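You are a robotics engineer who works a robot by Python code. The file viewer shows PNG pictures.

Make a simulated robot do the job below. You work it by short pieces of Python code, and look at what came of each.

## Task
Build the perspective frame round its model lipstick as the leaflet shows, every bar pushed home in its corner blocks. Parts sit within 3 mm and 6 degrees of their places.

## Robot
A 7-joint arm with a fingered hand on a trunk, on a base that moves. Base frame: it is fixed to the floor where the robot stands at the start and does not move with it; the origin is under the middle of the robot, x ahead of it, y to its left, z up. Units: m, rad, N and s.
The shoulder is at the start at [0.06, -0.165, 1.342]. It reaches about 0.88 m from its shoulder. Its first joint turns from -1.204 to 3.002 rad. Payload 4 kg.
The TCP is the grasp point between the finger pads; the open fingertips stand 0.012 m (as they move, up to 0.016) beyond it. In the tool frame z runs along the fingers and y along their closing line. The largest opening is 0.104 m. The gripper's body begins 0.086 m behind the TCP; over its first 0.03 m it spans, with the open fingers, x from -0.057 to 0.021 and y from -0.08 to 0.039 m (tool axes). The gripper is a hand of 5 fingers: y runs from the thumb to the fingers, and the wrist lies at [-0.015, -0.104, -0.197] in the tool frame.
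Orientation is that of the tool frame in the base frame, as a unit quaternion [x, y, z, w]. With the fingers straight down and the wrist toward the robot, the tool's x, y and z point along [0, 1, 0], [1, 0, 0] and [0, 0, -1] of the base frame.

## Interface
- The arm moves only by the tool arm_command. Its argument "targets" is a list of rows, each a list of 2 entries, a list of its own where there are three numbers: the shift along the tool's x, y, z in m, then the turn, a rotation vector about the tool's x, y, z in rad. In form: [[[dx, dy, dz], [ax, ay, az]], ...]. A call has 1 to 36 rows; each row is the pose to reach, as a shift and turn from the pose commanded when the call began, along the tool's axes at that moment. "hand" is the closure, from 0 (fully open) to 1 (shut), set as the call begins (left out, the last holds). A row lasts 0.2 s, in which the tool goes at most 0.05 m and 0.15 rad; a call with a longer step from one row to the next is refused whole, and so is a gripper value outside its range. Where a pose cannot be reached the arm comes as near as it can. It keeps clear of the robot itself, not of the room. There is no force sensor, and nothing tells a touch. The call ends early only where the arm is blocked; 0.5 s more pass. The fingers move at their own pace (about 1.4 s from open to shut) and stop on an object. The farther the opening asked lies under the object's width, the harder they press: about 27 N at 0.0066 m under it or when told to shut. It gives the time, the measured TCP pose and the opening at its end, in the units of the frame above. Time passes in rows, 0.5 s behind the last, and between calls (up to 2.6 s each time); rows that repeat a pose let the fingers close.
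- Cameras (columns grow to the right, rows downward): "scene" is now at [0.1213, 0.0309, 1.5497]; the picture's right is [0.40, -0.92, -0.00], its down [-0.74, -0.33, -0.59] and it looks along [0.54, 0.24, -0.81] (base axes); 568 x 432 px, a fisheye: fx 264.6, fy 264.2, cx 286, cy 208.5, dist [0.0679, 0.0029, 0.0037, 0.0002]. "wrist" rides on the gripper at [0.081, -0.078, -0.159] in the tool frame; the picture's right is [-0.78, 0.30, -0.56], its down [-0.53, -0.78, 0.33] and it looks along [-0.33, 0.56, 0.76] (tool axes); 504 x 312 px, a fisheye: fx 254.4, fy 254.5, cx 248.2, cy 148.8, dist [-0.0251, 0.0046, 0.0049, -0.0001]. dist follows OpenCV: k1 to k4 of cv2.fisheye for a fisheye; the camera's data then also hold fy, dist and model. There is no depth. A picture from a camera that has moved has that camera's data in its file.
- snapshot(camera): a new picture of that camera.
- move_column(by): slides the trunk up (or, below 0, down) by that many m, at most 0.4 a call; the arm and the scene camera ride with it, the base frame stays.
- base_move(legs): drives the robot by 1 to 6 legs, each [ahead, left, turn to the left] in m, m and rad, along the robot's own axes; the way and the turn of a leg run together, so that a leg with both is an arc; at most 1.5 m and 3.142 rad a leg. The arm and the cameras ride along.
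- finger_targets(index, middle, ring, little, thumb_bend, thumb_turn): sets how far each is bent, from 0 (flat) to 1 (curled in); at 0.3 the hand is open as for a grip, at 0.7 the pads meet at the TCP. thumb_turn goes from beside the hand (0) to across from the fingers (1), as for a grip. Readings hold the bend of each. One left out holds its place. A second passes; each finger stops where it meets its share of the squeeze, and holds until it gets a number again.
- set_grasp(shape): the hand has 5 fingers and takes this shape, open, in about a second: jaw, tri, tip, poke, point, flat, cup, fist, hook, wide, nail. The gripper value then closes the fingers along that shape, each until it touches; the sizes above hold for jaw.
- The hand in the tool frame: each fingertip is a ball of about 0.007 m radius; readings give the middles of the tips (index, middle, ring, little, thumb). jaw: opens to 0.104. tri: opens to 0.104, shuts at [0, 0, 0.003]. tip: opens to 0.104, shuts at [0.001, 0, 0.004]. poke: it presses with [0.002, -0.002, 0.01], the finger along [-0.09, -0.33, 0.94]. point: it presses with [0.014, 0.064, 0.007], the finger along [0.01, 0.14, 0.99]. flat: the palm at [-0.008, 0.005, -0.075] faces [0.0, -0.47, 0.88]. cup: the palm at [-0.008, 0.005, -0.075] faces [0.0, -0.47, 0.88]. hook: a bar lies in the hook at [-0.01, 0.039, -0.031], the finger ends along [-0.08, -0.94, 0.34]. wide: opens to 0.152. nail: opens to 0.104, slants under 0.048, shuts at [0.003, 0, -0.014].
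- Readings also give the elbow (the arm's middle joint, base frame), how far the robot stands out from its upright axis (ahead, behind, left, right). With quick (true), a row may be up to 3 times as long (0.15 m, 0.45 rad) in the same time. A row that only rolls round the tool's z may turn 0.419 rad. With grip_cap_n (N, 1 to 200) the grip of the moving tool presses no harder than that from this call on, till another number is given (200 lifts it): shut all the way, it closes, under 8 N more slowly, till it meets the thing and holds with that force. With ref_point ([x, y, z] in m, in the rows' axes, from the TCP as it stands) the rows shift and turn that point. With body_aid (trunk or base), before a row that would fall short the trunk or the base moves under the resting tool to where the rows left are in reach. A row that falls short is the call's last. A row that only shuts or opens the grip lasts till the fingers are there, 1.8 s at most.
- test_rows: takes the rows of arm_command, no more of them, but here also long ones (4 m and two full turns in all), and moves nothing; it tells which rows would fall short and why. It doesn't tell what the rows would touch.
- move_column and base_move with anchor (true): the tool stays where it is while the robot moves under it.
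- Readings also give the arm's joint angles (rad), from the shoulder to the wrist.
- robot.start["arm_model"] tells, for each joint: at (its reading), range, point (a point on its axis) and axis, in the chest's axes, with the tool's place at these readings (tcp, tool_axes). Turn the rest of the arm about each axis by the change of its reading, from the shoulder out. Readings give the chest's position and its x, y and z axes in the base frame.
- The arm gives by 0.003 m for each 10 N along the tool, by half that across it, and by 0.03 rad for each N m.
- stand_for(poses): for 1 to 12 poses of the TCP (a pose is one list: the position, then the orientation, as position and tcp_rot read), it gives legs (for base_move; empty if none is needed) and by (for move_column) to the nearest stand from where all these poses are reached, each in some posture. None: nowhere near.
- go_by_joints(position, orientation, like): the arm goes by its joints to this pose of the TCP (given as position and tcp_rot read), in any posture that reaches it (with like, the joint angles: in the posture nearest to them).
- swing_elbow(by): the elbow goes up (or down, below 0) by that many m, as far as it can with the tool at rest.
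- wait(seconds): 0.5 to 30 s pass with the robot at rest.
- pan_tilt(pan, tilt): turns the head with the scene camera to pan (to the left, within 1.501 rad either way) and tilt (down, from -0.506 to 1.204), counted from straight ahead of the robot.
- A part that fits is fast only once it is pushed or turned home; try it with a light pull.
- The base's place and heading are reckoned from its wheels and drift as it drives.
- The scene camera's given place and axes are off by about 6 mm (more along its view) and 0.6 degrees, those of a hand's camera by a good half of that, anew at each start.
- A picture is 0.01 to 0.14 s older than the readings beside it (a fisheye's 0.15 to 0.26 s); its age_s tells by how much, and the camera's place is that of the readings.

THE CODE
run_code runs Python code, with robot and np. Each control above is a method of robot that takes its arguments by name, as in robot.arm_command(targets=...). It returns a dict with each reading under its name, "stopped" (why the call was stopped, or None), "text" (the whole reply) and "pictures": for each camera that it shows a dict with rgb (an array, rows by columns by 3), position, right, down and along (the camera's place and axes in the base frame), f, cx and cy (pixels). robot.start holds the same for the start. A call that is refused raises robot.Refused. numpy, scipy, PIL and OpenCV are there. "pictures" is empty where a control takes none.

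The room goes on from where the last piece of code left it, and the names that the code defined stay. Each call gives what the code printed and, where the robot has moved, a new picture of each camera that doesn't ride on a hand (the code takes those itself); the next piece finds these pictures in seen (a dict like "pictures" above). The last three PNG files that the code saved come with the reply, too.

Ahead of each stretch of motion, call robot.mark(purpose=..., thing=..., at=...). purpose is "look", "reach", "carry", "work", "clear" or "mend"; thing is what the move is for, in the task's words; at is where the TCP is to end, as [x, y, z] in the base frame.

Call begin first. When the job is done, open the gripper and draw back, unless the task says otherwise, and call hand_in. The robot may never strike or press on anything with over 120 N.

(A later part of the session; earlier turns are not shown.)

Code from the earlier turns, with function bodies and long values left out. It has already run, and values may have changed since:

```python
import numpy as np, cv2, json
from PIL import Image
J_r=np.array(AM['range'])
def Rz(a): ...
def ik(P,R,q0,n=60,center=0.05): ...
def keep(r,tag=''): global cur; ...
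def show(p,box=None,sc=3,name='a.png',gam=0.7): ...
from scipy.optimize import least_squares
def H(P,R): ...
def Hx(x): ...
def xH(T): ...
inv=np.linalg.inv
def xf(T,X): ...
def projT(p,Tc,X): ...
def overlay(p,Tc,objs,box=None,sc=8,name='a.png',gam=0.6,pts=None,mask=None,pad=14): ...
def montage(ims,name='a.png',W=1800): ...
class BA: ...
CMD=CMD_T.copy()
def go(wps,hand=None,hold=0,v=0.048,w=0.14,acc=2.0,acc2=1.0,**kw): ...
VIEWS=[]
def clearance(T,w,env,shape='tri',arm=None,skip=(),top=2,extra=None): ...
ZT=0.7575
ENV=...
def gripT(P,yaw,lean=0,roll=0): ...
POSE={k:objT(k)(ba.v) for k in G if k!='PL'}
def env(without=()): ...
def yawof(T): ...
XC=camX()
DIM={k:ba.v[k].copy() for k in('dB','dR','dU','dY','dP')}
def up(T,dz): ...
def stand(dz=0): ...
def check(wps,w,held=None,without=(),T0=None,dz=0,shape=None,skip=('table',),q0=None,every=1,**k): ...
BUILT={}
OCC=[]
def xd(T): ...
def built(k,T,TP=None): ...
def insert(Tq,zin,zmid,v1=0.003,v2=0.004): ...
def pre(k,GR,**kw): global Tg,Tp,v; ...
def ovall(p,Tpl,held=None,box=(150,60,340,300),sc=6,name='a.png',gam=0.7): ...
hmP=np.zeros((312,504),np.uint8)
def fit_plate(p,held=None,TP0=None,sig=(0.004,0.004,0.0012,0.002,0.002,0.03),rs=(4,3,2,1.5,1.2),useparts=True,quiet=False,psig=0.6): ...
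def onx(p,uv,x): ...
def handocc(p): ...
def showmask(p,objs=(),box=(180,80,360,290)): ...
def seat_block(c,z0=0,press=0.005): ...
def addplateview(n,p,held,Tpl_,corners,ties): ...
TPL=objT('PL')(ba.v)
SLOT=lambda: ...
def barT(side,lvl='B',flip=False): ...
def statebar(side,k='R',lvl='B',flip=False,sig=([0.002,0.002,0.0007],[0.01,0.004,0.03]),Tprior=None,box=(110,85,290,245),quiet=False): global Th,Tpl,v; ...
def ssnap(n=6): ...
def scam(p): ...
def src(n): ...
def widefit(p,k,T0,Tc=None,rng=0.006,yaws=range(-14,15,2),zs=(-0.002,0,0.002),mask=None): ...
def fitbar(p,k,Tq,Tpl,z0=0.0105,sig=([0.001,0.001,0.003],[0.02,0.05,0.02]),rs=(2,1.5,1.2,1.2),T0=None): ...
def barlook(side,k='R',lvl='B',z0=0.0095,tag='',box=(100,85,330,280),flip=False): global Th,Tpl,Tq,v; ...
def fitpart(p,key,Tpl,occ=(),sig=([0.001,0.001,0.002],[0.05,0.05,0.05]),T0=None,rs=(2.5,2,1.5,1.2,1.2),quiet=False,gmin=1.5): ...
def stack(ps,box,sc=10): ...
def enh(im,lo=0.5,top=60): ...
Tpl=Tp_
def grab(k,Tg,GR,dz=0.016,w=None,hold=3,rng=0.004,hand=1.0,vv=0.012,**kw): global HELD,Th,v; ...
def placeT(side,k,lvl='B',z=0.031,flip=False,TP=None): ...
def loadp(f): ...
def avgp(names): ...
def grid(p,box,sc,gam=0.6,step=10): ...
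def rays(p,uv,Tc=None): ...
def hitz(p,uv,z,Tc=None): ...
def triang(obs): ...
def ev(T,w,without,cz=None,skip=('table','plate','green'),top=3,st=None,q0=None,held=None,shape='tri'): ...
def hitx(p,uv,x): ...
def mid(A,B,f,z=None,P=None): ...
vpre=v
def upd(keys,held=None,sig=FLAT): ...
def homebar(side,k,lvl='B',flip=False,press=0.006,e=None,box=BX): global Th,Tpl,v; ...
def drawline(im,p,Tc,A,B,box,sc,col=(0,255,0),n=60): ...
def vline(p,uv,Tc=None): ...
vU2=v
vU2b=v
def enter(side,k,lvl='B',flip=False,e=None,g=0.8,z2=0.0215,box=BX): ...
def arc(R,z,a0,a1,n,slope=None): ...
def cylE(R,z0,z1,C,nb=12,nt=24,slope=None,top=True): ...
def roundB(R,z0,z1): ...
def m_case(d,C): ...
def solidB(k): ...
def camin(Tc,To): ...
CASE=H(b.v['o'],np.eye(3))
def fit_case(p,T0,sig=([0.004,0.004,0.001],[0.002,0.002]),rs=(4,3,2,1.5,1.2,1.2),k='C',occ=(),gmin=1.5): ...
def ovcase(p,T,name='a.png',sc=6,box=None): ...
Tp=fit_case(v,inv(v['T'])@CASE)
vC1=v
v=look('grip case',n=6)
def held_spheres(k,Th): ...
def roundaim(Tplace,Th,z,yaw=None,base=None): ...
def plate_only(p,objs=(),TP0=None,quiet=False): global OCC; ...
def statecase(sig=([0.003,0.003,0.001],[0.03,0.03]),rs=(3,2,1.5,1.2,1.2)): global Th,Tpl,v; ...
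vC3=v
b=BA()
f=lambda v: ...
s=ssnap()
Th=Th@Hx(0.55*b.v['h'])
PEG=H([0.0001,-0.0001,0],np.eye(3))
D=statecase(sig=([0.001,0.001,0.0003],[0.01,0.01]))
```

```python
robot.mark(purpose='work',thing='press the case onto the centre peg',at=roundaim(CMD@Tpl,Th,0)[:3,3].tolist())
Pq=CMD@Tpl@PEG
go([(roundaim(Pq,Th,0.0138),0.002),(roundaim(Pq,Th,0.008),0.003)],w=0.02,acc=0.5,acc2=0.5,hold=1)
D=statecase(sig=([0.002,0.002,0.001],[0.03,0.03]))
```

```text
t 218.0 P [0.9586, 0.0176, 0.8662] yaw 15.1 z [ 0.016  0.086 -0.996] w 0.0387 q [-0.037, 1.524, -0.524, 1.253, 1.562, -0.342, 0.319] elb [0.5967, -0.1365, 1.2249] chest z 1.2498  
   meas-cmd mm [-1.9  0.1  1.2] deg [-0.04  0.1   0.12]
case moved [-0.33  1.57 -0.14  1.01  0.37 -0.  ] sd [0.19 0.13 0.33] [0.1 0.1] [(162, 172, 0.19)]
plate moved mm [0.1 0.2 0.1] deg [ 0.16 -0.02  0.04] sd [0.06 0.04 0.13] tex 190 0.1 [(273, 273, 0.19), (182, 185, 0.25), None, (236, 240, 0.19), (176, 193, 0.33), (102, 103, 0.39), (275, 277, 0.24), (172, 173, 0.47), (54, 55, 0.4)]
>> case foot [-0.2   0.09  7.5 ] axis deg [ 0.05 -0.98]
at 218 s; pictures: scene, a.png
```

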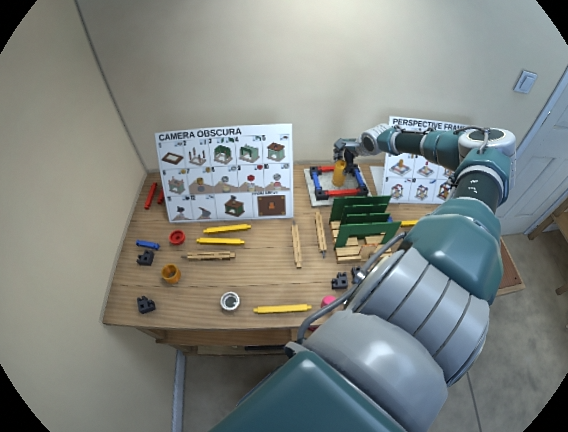

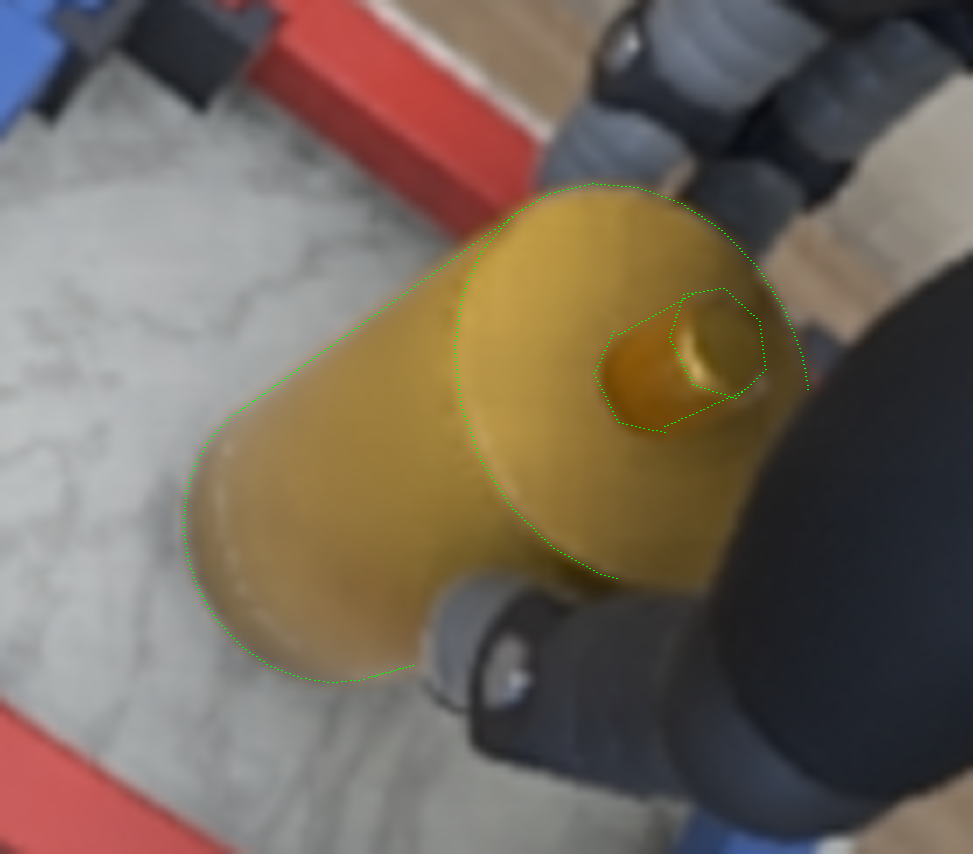

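```python
T=up(CMD,-0.0075-0.005); T[:3,3]+=0.001*(CMD@Tpl)[:3,1]
go([T],v=0.004,acc=1,acc2=0.5,hold=1)
D=statecase(sig=([0.002,0.002,0.003],[0.03,0.03]))
show(vpre if False else VIEWS[49],(245,255,335,312),14,'b.png',0.9)
print([(p['k'],p['tag']) for p in VIEWS if p['k'] in (1,2,3,49,50)])
ims=[]
for p in VIEWS:
    T_=p['T'] if 'T' in p else H(p['P'],p['R']); Tc=T_@XC; X=np.array([[0.515,0.088,0.79]]); u=projT(p,Tc,X)[0]; Q=xf(inv(Tc),X)[0]
    if 10<u[0]<495 and 5<u[1]<305 and Q[2]>0 and np.linalg.norm(Q)<0.45:
        u=u.astype(int); im=show(p,(max(0,u[0]-45),max(0,u[1]-45),u[0]+45,u[1]+45),6,None,0.9).copy(); cv2.putText(im,str(p['k']),(5,20),0,0.7,(255,255,0),2); ims.append(im)
montage(ims[:9],'c.png',W=1700)
```

```text
t 219.6 P [0.9594, 0.0186, 0.8551] yaw 15.2 z [ 0.017  0.082 -0.996] w 0.0399 q [-0.014, 1.48, -0.517, 1.225, 1.525, -0.356, 0.311] elb [0.5954, -0.1352, 1.207] chest z 1.2499  
   meas-cmd mm [-1.   0.1  2.6] deg [-0.27 -0.01  0.2 ]
case moved [-0.79 -1.16  1.09 -1.12  0.66 -0.  ] sd [0.2  0.13 0.32] [0.1 0.1] [(166, 177, 0.22)]
plate moved mm [ 0.3  0.7 -0.6] deg [0.07 0.03 0.1 ] sd [0.06 0.04 0.12] tex 184 0.1 [(262, 262, 0.18), (185, 193, 0.21), None, (244, 248, 0.21), (175, 190, 0.3), (105, 107, 0.53), (288, 289, 0.22), (182, 183, 0.42), (57, 57, 0.53)]
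>> case foot [ 0.03  0.03 -1.2 ] axis deg [ 0.97 -0.25]
[(1, 'near blocks'), (2, 'pre B8'), (3, 'grip B8'), (49, 'pre R'), (50, 'grip R2')]
at 220 s; pictures: scene, a.png, b.png, c.png
```

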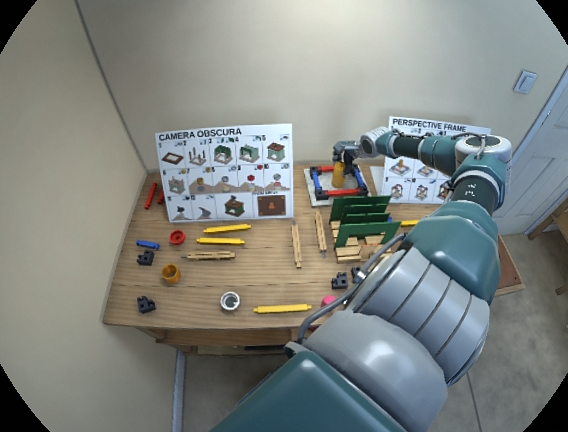

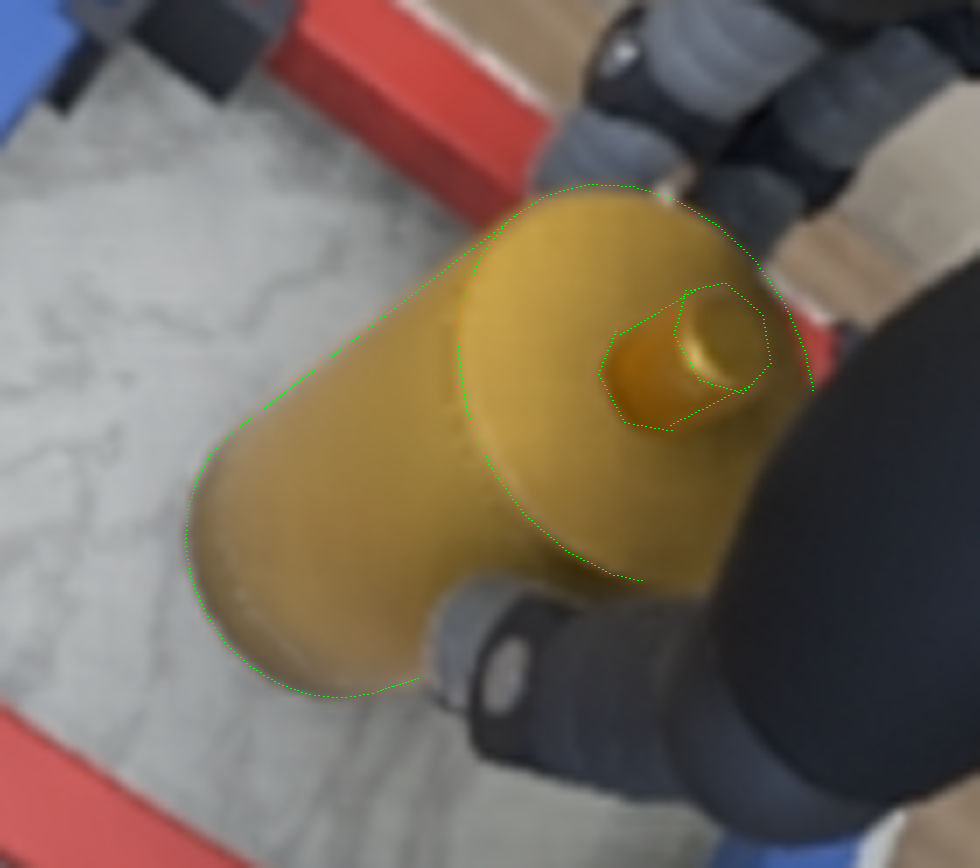

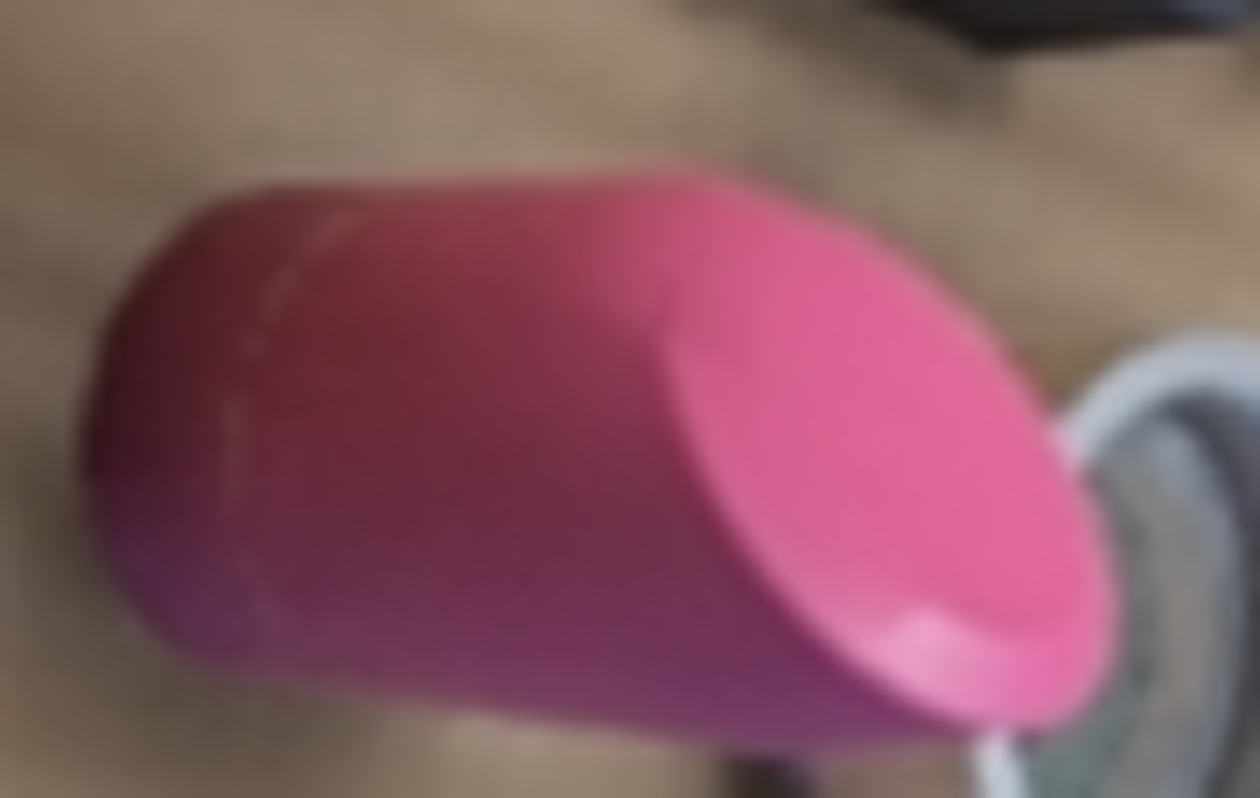

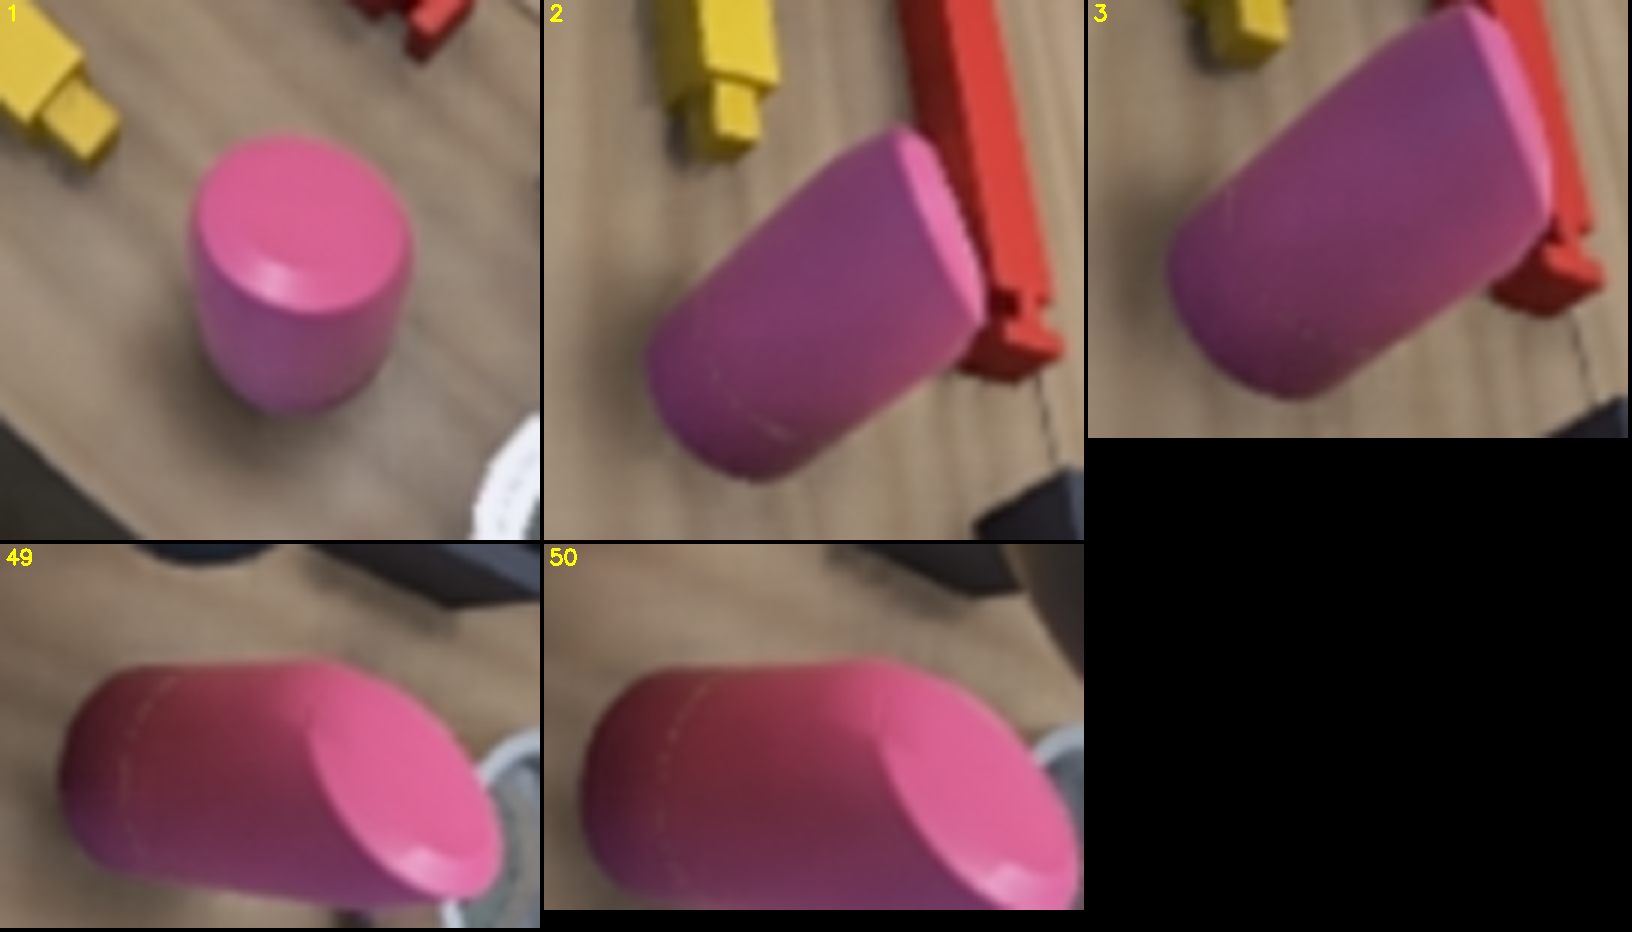

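```python
built('Ccase',H([0,0,0],np.eye(3))); POSE.pop('Ccase'); BUILT.pop('Ccase'); HELD=None
ENV['case']=(TPL@H([0,0,0.044],np.eye(3)),np.array([0.0222,0.044])); ENV['casepeg']=(TPL@H([0,0,0.095],np.eye(3)),np.array([0.006,0.0075]))
OCC[:]=[list(b_) for b_ in solidB('C')]
PV=[VIEWS[i] for i in (1,2,3,49,50)]
for p in PV:
    if 'T' not in p: p['T']=H(p['P'],p['R'])
def pinkness(p):
    a=p['avg']; return (a[...,0]+a[...,2])/2/(a[...,1]+8)
ims=[]
for p in PV:
    u=projT(p,p['T']@XC,np.array([[0.515,0.088,0.79]]))[0].astype(int); box=(u[0]-40,max(0,u[1]-40),u[0]+42,min(312,u[1]+40)); p['box']=box
    ims.append(grid(p,box,8,0.9))
montage(ims,'a.png',W=2000)
```

```text
at 220 s; pictures: a.png
```

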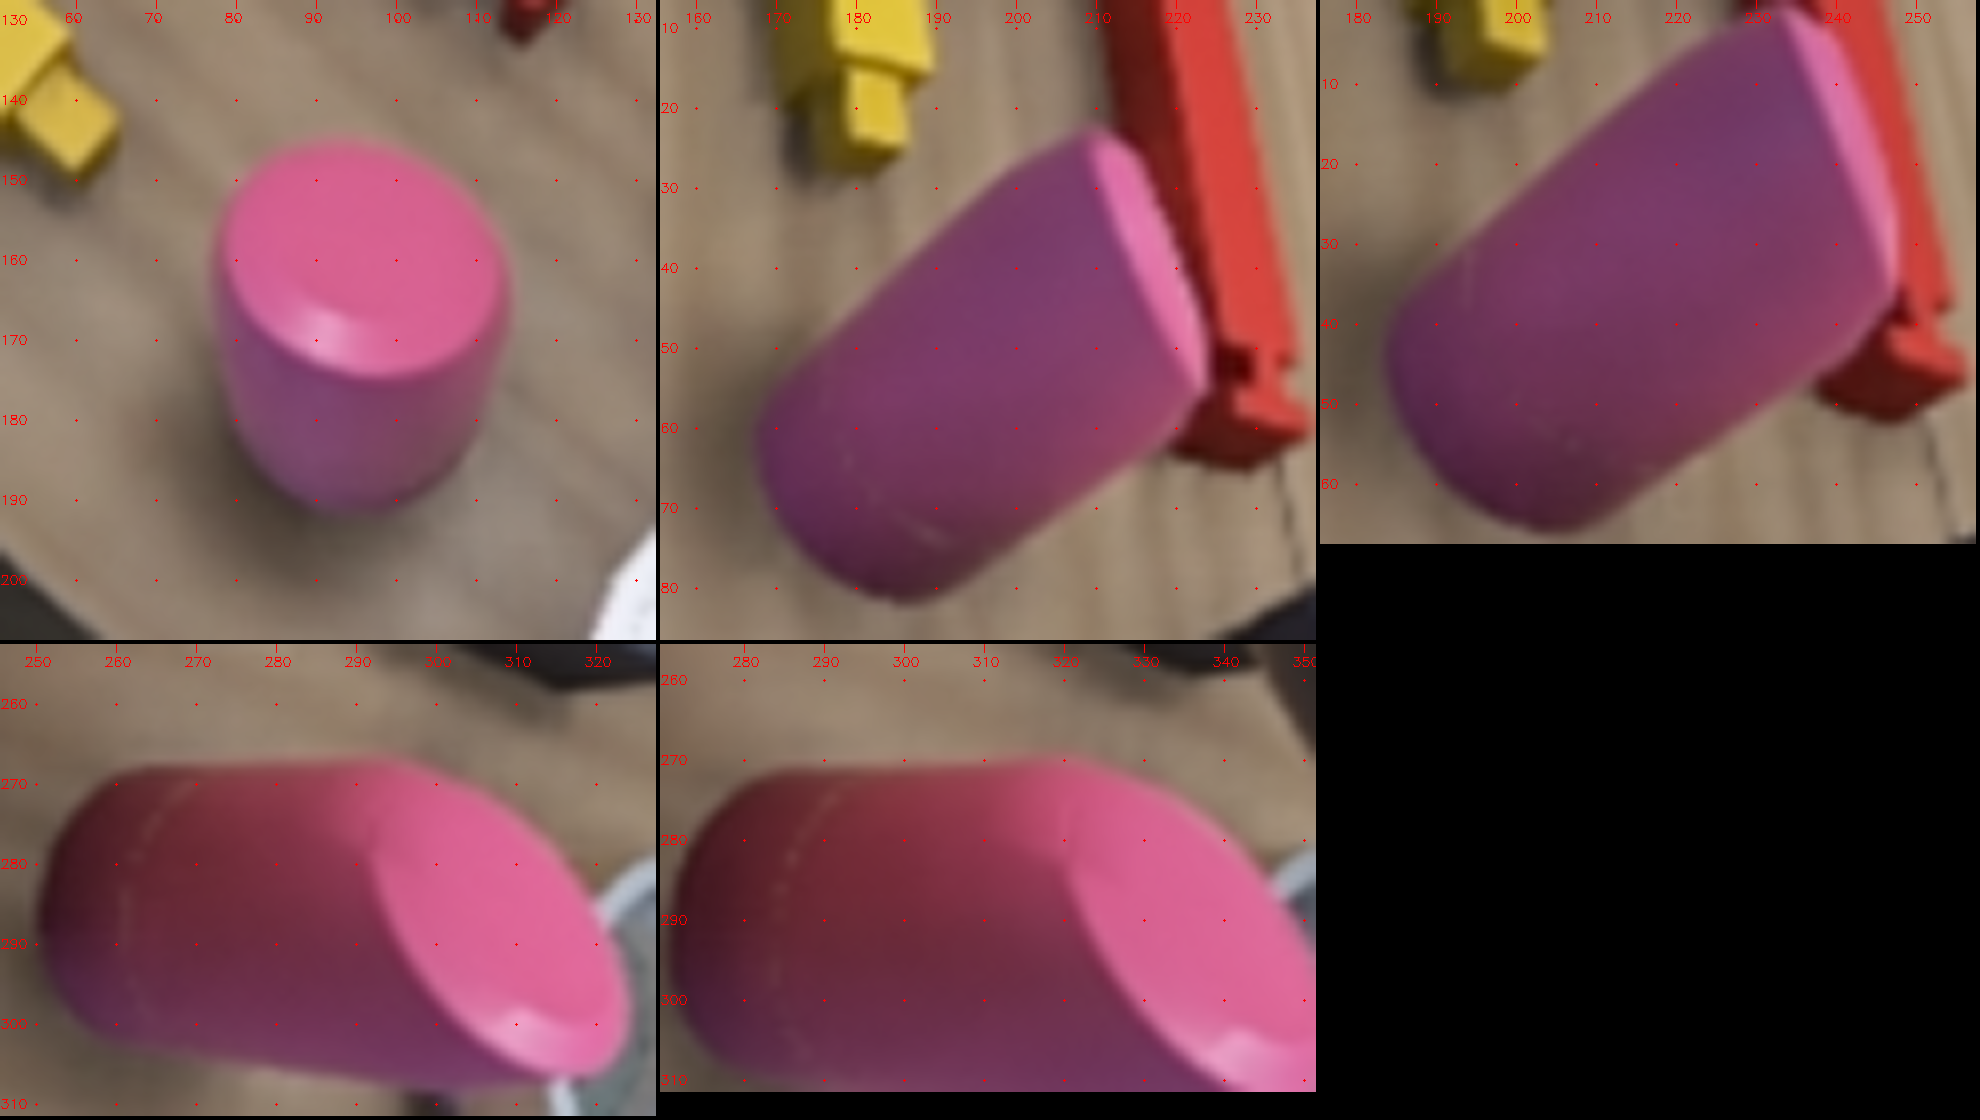

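```python
def rimpts(d,a):
    R,h,s,h1,k=d; x=R*np.cos(a); z=h+s*x
    for i in range(8): r=R-k*np.maximum(0,z-h1)**2/100; x=r*np.cos(a); z=h+s*x
    return np.c_[x,r*np.sin(a),z]/1000
def m_pink(d,C,full=False):
    R=d[0]/1000; az=np.arctan2(C[1],C[0]); hh=np.arccos(min(0.999,R/np.hypot(C[0],C[1]))); E=arc(R,0,az-hh*0.97,az+hh*0.97,10)
    for s_ in(-1,1):
        a=az+s_*hh; E.append([[R*np.cos(a),R*np.sin(a),0],[R*np.cos(a),R*np.sin(a),min(d[3],rimpts(d,np.array([a]))[0,2]*1000-4)/1000]])
    P=rimpts(d,np.linspace(az-np.pi,az+np.pi,25) if full else np.linspace(az-hh,az+hh,12)); E+=[[P[i],P[i+1]] for i in range(len(P)-1)]
    return np.array(E),np.zeros((0,6))
pts=[[(78.3,157),(80,164),(85,170),(91,173.3),(98,174.6),(105,173.3),(111,168.5),(113.3,162),(111,154.5),(104,147.8),(94,144.7),(86,146.5),(80.5,151)],
[(209.3,23),(210,28),(212.7,36),(216.7,45),(220.5,52),(223.3,55)],[(233.5,1),(235.5,8),(239,18),(243,28),(246.3,34.5)],
[(292,278),(293,285),(296,292),(301,299),(307,304),(314,306.8),(319.5,306.8),(323,302.5)],[(320.5,282),(322,289),(325.5,297),(331,305),(337,310)]]
base=[[(81,185),(87,190),(94,191.8),(101,190.3),(107,185.5)],[(167.5,62),(170,72),(178,80),(187,82)],[(183.5,45),(187,57),(196,64.5),(206,66)],[(262,268.3),(254,275),(250.2,285),(252,295),(258,301.5)],[(283,272),(274,280),(271,291),(274,303)]]
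aa=np.linspace(0,2*np.pi,720)
def res(x):
    T=H([x[0]/1000,x[1]/1000,ZT+0.0005],Rz(x[2])); out=[]
    for p,U,Bs in zip(PV,pts,base):
        for X,Q in((rimpts(x[3:8],aa),U),(np.c_[x[3]*np.cos(aa),x[3]*np.sin(aa),0*aa]/1000,Bs)):
            uv=projT(p,p['T']@XC,xf(T,X)); out+=[np.linalg.norm(uv-q,axis=1).min() for q in Q]
    return np.r_[out,(x[6]-45)/5,(x[7]-1)/1]
best=None
for a0 in (90,135,180,225):
    r=least_squares(res,[515,88,a0,17,52,0.6,45,1],diff_step=1e-3); print(r.cost.round(1),r.x.round(2))
    if best is None or r.cost<best.cost: best=r
x=best.x; PINK=H([x[0]/1000,x[1]/1000,ZT+0.0005],Rz(x[2])); DIM['dL']=x[3:8].copy()
b=BA(); b.add('d',DIM['dL'],[1,3,0.2,4,0.7]); b.add('o',np.zeros(6),[0.002,0.002,0.0005,0,0,0.2])
for i,p in enumerate(PV):
    b.add('c%d'%i,np.zeros(6),[0.0008]*3+[0.001]*3)
    b.edge(p,['d','o','c%d'%i],lambda v,p=p,i=i:p['T']@Hx(v['c%d'%i])@XC,lambda v:PINK@Hx(v['o']),lambda v,p=p,i=i:m_pink(v['d'],camin(p['T']@XC,PINK),full=i==0),gmin=3)
b.solve((2,1.5,1.2,1.2)); print(b.v['d'].round(2),b.sd('d').round(2),xd(PINK@Hx(b.v['o'])),np.degrees(b.sd('o')[5]),b.stats())
montage([overlay(p,e['camf'](b.v),[(e['objf'](b.v),*e['modf'](b.v))],box=p['box'],sc=7,name=None,gam=0.9) for p,e in zip(PV,b.edges)],'a.png',W=1800)
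```

```text
27.4 [5.1892e+02 8.6140e+01 1.9336e+02 1.7290e+01 5.4460e+01 6.7000e-01
 3.6120e+01 4.0000e-01]
27.4 [5.1891e+02 8.6120e+01 1.9376e+02 1.7280e+01 5.4450e+01 6.7000e-01
 3.6040e+01 4.0000e-01]
27.4 [5.1893e+02 8.6120e+01 1.9381e+02 1.7290e+01 5.4440e+01 6.7000e-01
 3.5890e+01 4.0000e-01]
27.5 [5.1898e+02 8.6070e+01 1.9482e+02 1.7300e+01 5.4370e+01 6.5000e-01
 3.5110e+01 3.9000e-01]
[17.57 54.29  0.66 25.32  0.21] [0.07 0.17 0.01 3.3  0.04] [ 519.97   86.24  758.07    0.      0.   -164.79] 0.6525037526989164 [(70, 70, 0.24), (53, 53, 0.05), (62, 62, 0.09), (63, 64, 0.17), (55, 55, 0.18)]
at 220 s; pictures: a.png
```

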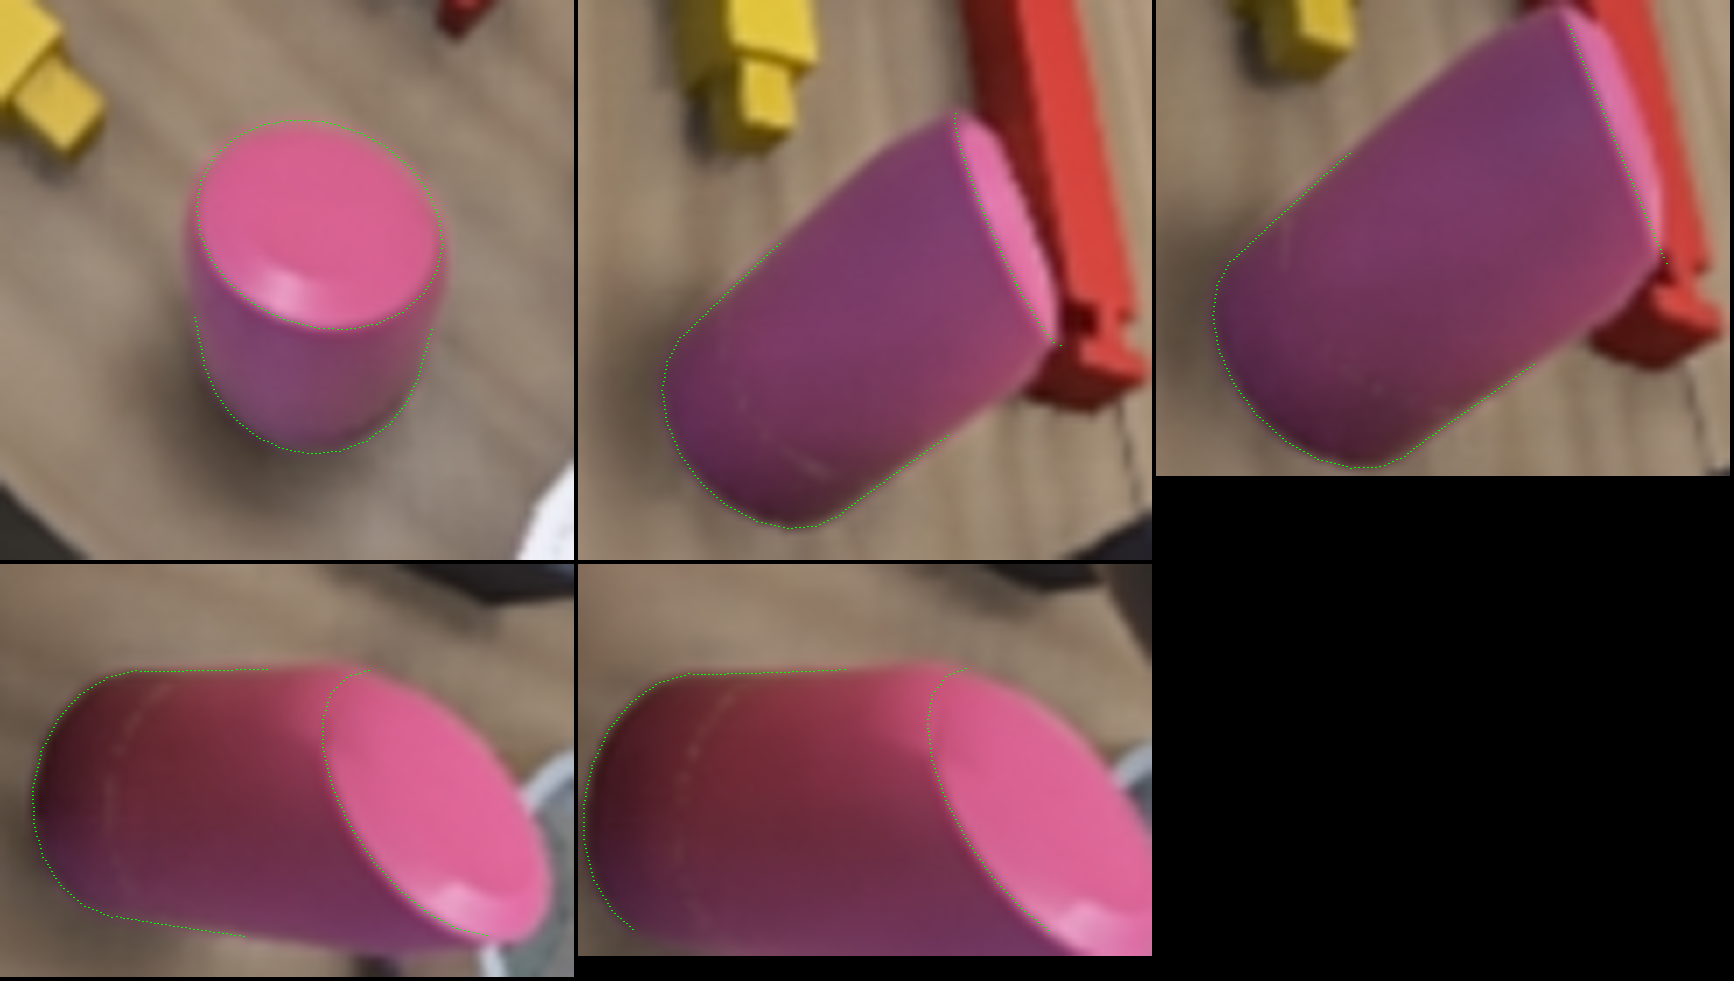

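```python
PINK=PINK@Hx(b.v['o']); DIM['dL']=b.v['d'].copy(); ENV['pink']=(H(PINK[:3,3]+[0,0,0.032],np.eye(3)),np.array([0.018,0.032]))
p=VIEWS[0]; p['T']=H(p['P'],p['R'])
TB=ENV['PF'][0]@H([-ENV['PF'][1][0],-ENV['PF'][1][1],ENV['PF'][1][2]],np.eye(3)); print(xd(TB),TB[:3,:3].round(2))
def rectify(p,Tc,reg,res,interp=cv2.INTER_LANCZOS4):
    xs=np.arange(reg[0],reg[1],res); ys=np.arange(reg[2],reg[3],res); X,Y=np.meshgrid(xs,ys,indexing='ij')
    uv=projT(p,Tc,xf(TB,np.stack([X,Y,0*X],-1).reshape(-1,3))).reshape(X.shape+(2,)).astype(np.float32)
    return cv2.remap(p['avg'],uv[...,0],uv[...,1],interp)
im=rectify(p,p['T']@XC,(0,0.31,0,0.42),0.00025); Image.fromarray(np.clip(im*1.25,0,255).astype(np.uint8)).save('a.png')
show(p,(150,98,172,125),40,'b.png',1.0); show(p,(172,88,200,112),40,'c.png',1.0)
```

```text
[ 1.03707e+03 -1.30180e+02  1.02238e+03  8.96000e+01 -6.20000e-01
 -1.56110e+02] [[-0.5  -0.   -0.86]
 [-0.   -1.    0.01]
 [-0.86  0.01  0.5 ]]
at 220 s; pictures: a.png, b.png, c.png
```

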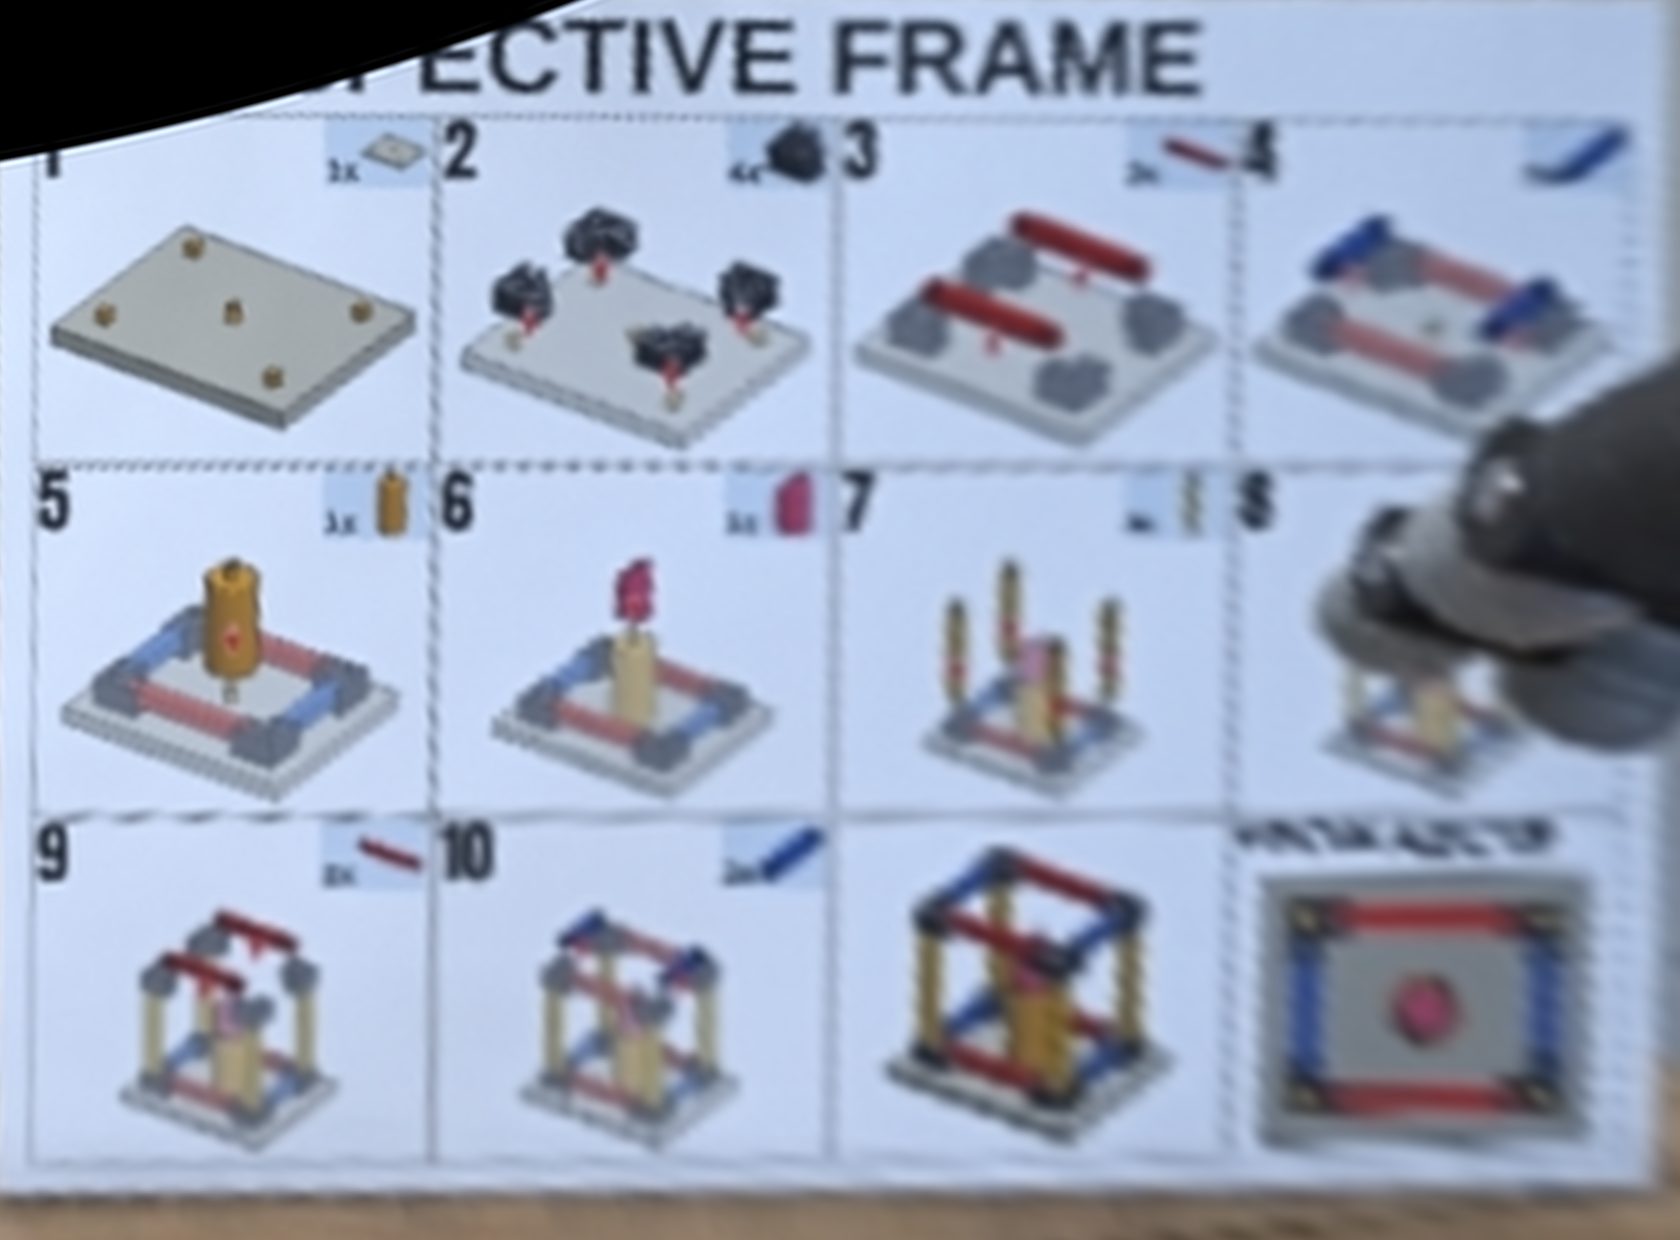

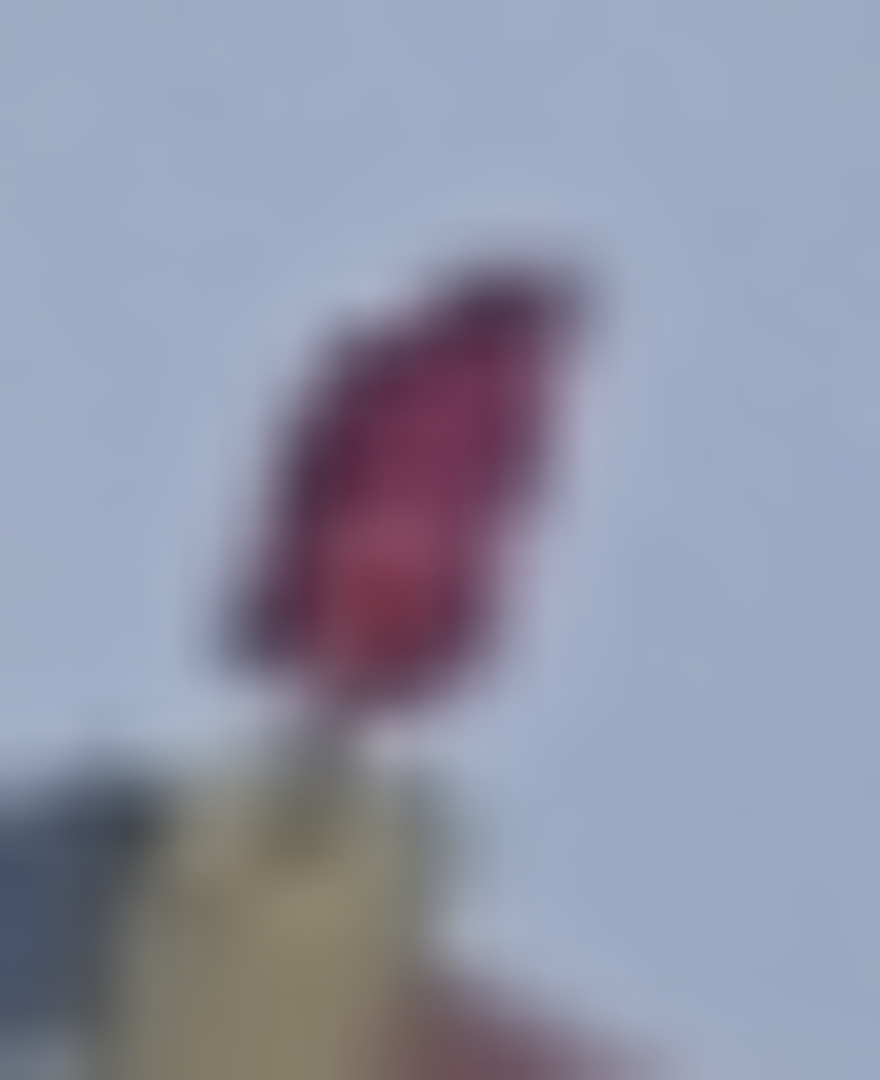

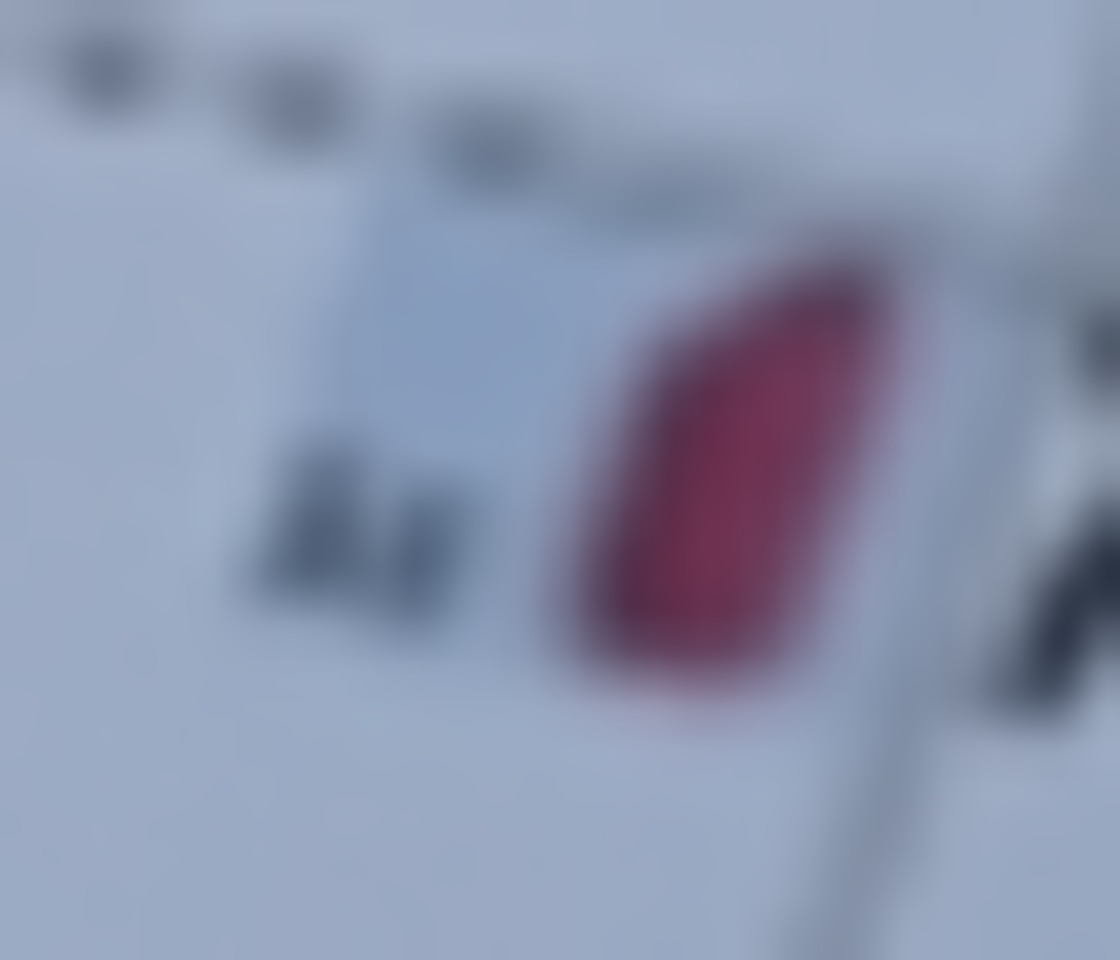

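```python
print(J_r.round(2).tolist())
PINKP=TPL@H([0,0,0.088],Rz(-90))
for yaw in (-75,-60,-45,-30):
    G=gripT([0,0,0.042],yaw+164.8,5,-2.6)
    print(yaw,[ (cz,)+ev(PINK@G,0.05,['pink'],cz=cz,top=1) for cz in (1.25,1.31)],'\n    place',ev(PINKP@G,0.05,['pink','casepeg'],cz=1.31,top=2))
for k in ('Y1','Y2','Y3','Y4'): print(k,POSE[k][:3,3].round(3),POSE[k][:3,:3].round(2).tolist())
```

```text
[[-1.15, 2.97], [-0.4, 2.57], [-2.57, 2.57], [0.03, 2.51], [-2.86, 2.86], [-2.01, 2.01], [-3.0, 3.0]]
-75 [(1.25, 'yaw -74 err 0 marg 0.09', [-0.4, -0.3, 0.3, 2.3, -0.9, -1.9, 1.5], [(8, 'lensB', 'tip')]), (1.31, 'yaw -74 err 0 marg 0.14', [-0.4, -0.3, 0.3, 2.1, -0.8, -1.8, 1.6], [(8, 'lensB', 'tip')])] 
    place ('yaw 7 err 0 marg 1.00', [-0.0, 0.8, 0.4, 1.3, 0.5, -1.0, 0.2], [(31, 'case', 'tip'), (82, 'back', 'finger')])
-60 [(1.25, 'yaw -59 err 0 marg 0.18', [-0.6, -0.2, 0.2, 2.3, -0.8, -1.8, 1.4], [(8, 'lensB', 'tip')]), (1.31, 'yaw -59 err 0 marg 0.23', [-0.6, -0.2, 0.2, 2.1, -0.7, -1.7, 1.6], [(8, 'lensB', 'tip')])] 
    place ('yaw 22 err 0 marg 1.08', [-0.1, 0.9, 0.4, 1.3, 0.8, -0.9, -0.2], [(31, 'case', 'tip'), (83, 'back', 'finger')])
-45 [(1.25, 'yaw -44 err 0 marg 0.13', [-0.7, -0.1, 0.1, 2.4, -0.7, -1.6, 1.3], [(12, 'lensB', 'tip')]), (1.31, 'yaw -44 err 0 marg 0.32', [-0.7, -0.1, 0.1, 2.2, -0.7, -1.5, 1.5], [(12, 'lensB', 'tip')])] 
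    place ('yaw 37 err 0 marg 1.08', [-0.1, 0.9, 0.4, 1.1, 1.1, -0.9, -0.6], [(31, 'case', 'tip'), (87, 'back', 'finger')])
-30 [(1.25, 'yaw -29 err 0 marg 0.10', [-0.8, -0.0, 0.1, 2.4, -0.6, -1.5, 1.3], [(16, 'B6b', 'tip')]), (1.31, 'yaw -29 err 0 marg 0.29', [-0.8, 0.0, 0.0, 2.2, -0.7, -1.4, 1.4], [(16, 'B6b', 'tip')])] 
    place ('yaw 52 err 0 marg 0.95', [0.0, 1.0, 0.4, 1.0, 1.3, -1.0, -1.0], [(31, 'case', 'tip'), (87, 'back', 'curled')])
Y1 [0.76  0.388 0.766] [[0.0, 0.99, 0.16], [0.0, 0.16, -0.99], [-1.0, 0.0, -0.0]]
Y2 [0.713 0.404 0.766] [[0.0, 1.0, 0.0], [0.0, 0.0, -1.0], [-1.0, 0.0, -0.0]]
Y3 [0.506 0.207 0.766] [[0.0, 1.0, 0.09], [-0.0, 0.09, -1.0], [-1.0, 0.0, 0.0]]
Y4 [ 0.792 -0.249  0.766] [[0.0, 1.0, 0.07], [-0.0, 0.07, -1.0], [-1.0, 0.0, 0.0]]
at 220 s; pictures: none, as the robot has not moved
```

```python
def reach2(T,st,n=8,seed=0):
    rng=np.random.default_rng(seed); bx,by,hd,cz=st; Tch=H([bx,by,cz],Rz(hd)); Tc=inv(Tch)@T; out=[]
    for i in range(n):
        q0=np.array([0.3,0.9,0,1.1,0,-0.9,0])+rng.normal(0,1,7)*[0.5,0.6,0.8,0.4,1.2,0.5,1.2]; q0=np.clip(q0,J_r[:,0]+.1,J_r[:,1]-.1)
        q,ep,er,pts=ik(Tc[:3,3],Tc[:3,:3],q0,n=40); m=np.minimum(q-J_r[:,0],J_r[:,1]-q).min(); out.append((-(ep*100+er*10)+min(m,0.5),q,ep,er,xf(Tch,pts),m))
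    out.sort(key=lambda a:-a[0]); return out[0][1:]
def ev2(T,w,without,cz=None,skip=('plate','green'),top=3,st=None,held=None,shape='tip',extra_env=None):
    st=stand(0 if cz is None else cz-cur['chest position'][2]) if st is None else st
    q,ep,er,pts,m=reach2(T,st); e=env(without); e.update(extra_env or {})
    return 'yaw %d err %.0f/%.0f marg %.2f'%(yawof(T),ep*1e3,np.degrees(er),m),q.round(1).tolist(),clearance(T,w,e,shape,arm=pts,skip=skip,top=top,extra=None if held is None else held_spheres(*held))
def postflat(k):
    """frame of a lying post like a bar's: x along it toward the right, z up, origin on the table"""
    T=POSE[k]; a=T[:3,2]*(-1 if T[1,2]>0 else 1); return H([T[0,3],T[1,3],ZT+0.0005],Rz(np.degrees(np.arctan2(a[1],a[0]))))
for k in ('Y1','Y2','Y3','Y4'):
    for al in (30,45):
        T=postflat(k)@gripT([-0.042,0,0.014],90,al,0)
        print(k,al,ev2(T,0.028,[k,'pink'],cz=1.28,skip=('plate','green','table')))
```

```text
Y1 30 ('yaw 9 err 0/0 marg 0.47', [0.5, 0.1, -0.4, 1.0, -0.5, -1.5, 0.9], [(-3, 'Y2a', 'tip'), (2, 'CO', 'finger'), (2, 'Y2b', 'tip')])
Y1 45 ('yaw 9 err 0/0 marg 0.42', [0.8, 0.0, -0.9, 0.6, -0.3, -1.6, 1.0], [(-3, 'Y2a', 'tip'), (0, 'CO', 'finger'), (2, 'Y2b', 'tip')])
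Y2 30 ('yaw 0 err 0/0 marg 0.37', [0.6, -0.0, -0.4, 0.9, -0.6, -1.6, 1.0], [(-6, 'Y1a', 'tip'), (-2, 'Y1b', 'tip'), (3, 'wp1', 'tip')])
Y2 45 ('yaw 0 err 0/0 marg 0.34', [0.9, -0.1, -1.3, 0.4, 0.2, -1.6, 1.2], [(-8, 'Y1a', 'tip'), (-3, 'Y1b', 'tip'), (1, 'wp1', 'tip')])
Y3 30 ('yaw 5 err 0/0 marg 0.34', [-0.4, -0.0, -0.4, 1.9, -1.0, -1.7, 0.8], [(34, 'lensA', 'finger'), (117, 'wp2', 'curled'), (124, 'wp1', 'finger')])
Y3 45 ('yaw 5 err 0/0 marg 0.25', [-0.3, -0.1, -0.4, 1.8, -1.2, -1.8, 0.7], [(17, 'lensA', 'finger'), (120, 'wp2', 'finger'), (122, 'wp1', 'finger')])
Y4 30 ('yaw 4 err 0/0 marg 0.54', [-0.6, 0.5, 0.7, 1.5, 0.1, -0.8, 0.2], [(-20, 'pan3', 'camera'), (0, 'wp4', 'tip'), (13, 'pan2', 'camera')])
Y4 45 ('yaw 4 err 0/0 marg 0.87', [-0.3, 1.5, -0.9, 1.5, 0.1, -1.0, 1.7], [(-42, 'pan3', 'wrist'), (-11, 'pan2', 'wrist'), (-2, 'wp4', 'tip')])
at 220 s; pictures: none, as the robot has not moved
```

```python
GR=gripT([0,0,0.041],-45+164.8,5,-2.6); Tg=PINK@GR; Tpre=up(Tg,0.038)
T0=up(CMD,0.005+0.06)
wps=[mid(T0,Tg,0.1,P=[0.88,0.035,0.945]),mid(T0,Tg,0.55,P=[0.68,0.07,0.94]),mid(T0,Tg,0.95,P=[0.545,0.085,0.885]),(Tpre,0.025)]
check(wps,0.056,T0=T0,dz=0.06); print(ev(Tg,0.052,['pink'],cz=1.31))
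```

```text
0:39 casepeg/tip | 1:38 casepeg/tip | 2:52 casepeg/tip | 3:44 green/tip | 4:40 green/tip | 5:39 green/tip | 6:39 green/tip | 7:33 green/tip | 8:28 pan3/tip | 9:52 pan3/finger | 10:53 pink/tip | 11:34 pink/tip | 12:18 pink/tip | 13:12 pink/tip | 14:12 pink/tip | joint margin 0.04 [ 0.03  1.09 -1.15  2.31  0.26 -1.96  2.77]
('yaw -44 err 0 marg 0.33', [-0.7, -0.1, 0.1, 2.2, -0.7, -1.5, 1.5], [(11, 'lensB', 'tip'), (16, 'B6b', 'tip'), (21, 'B6a', 'tip')])
at 220 s; pictures: none, as the robot has not moved
```

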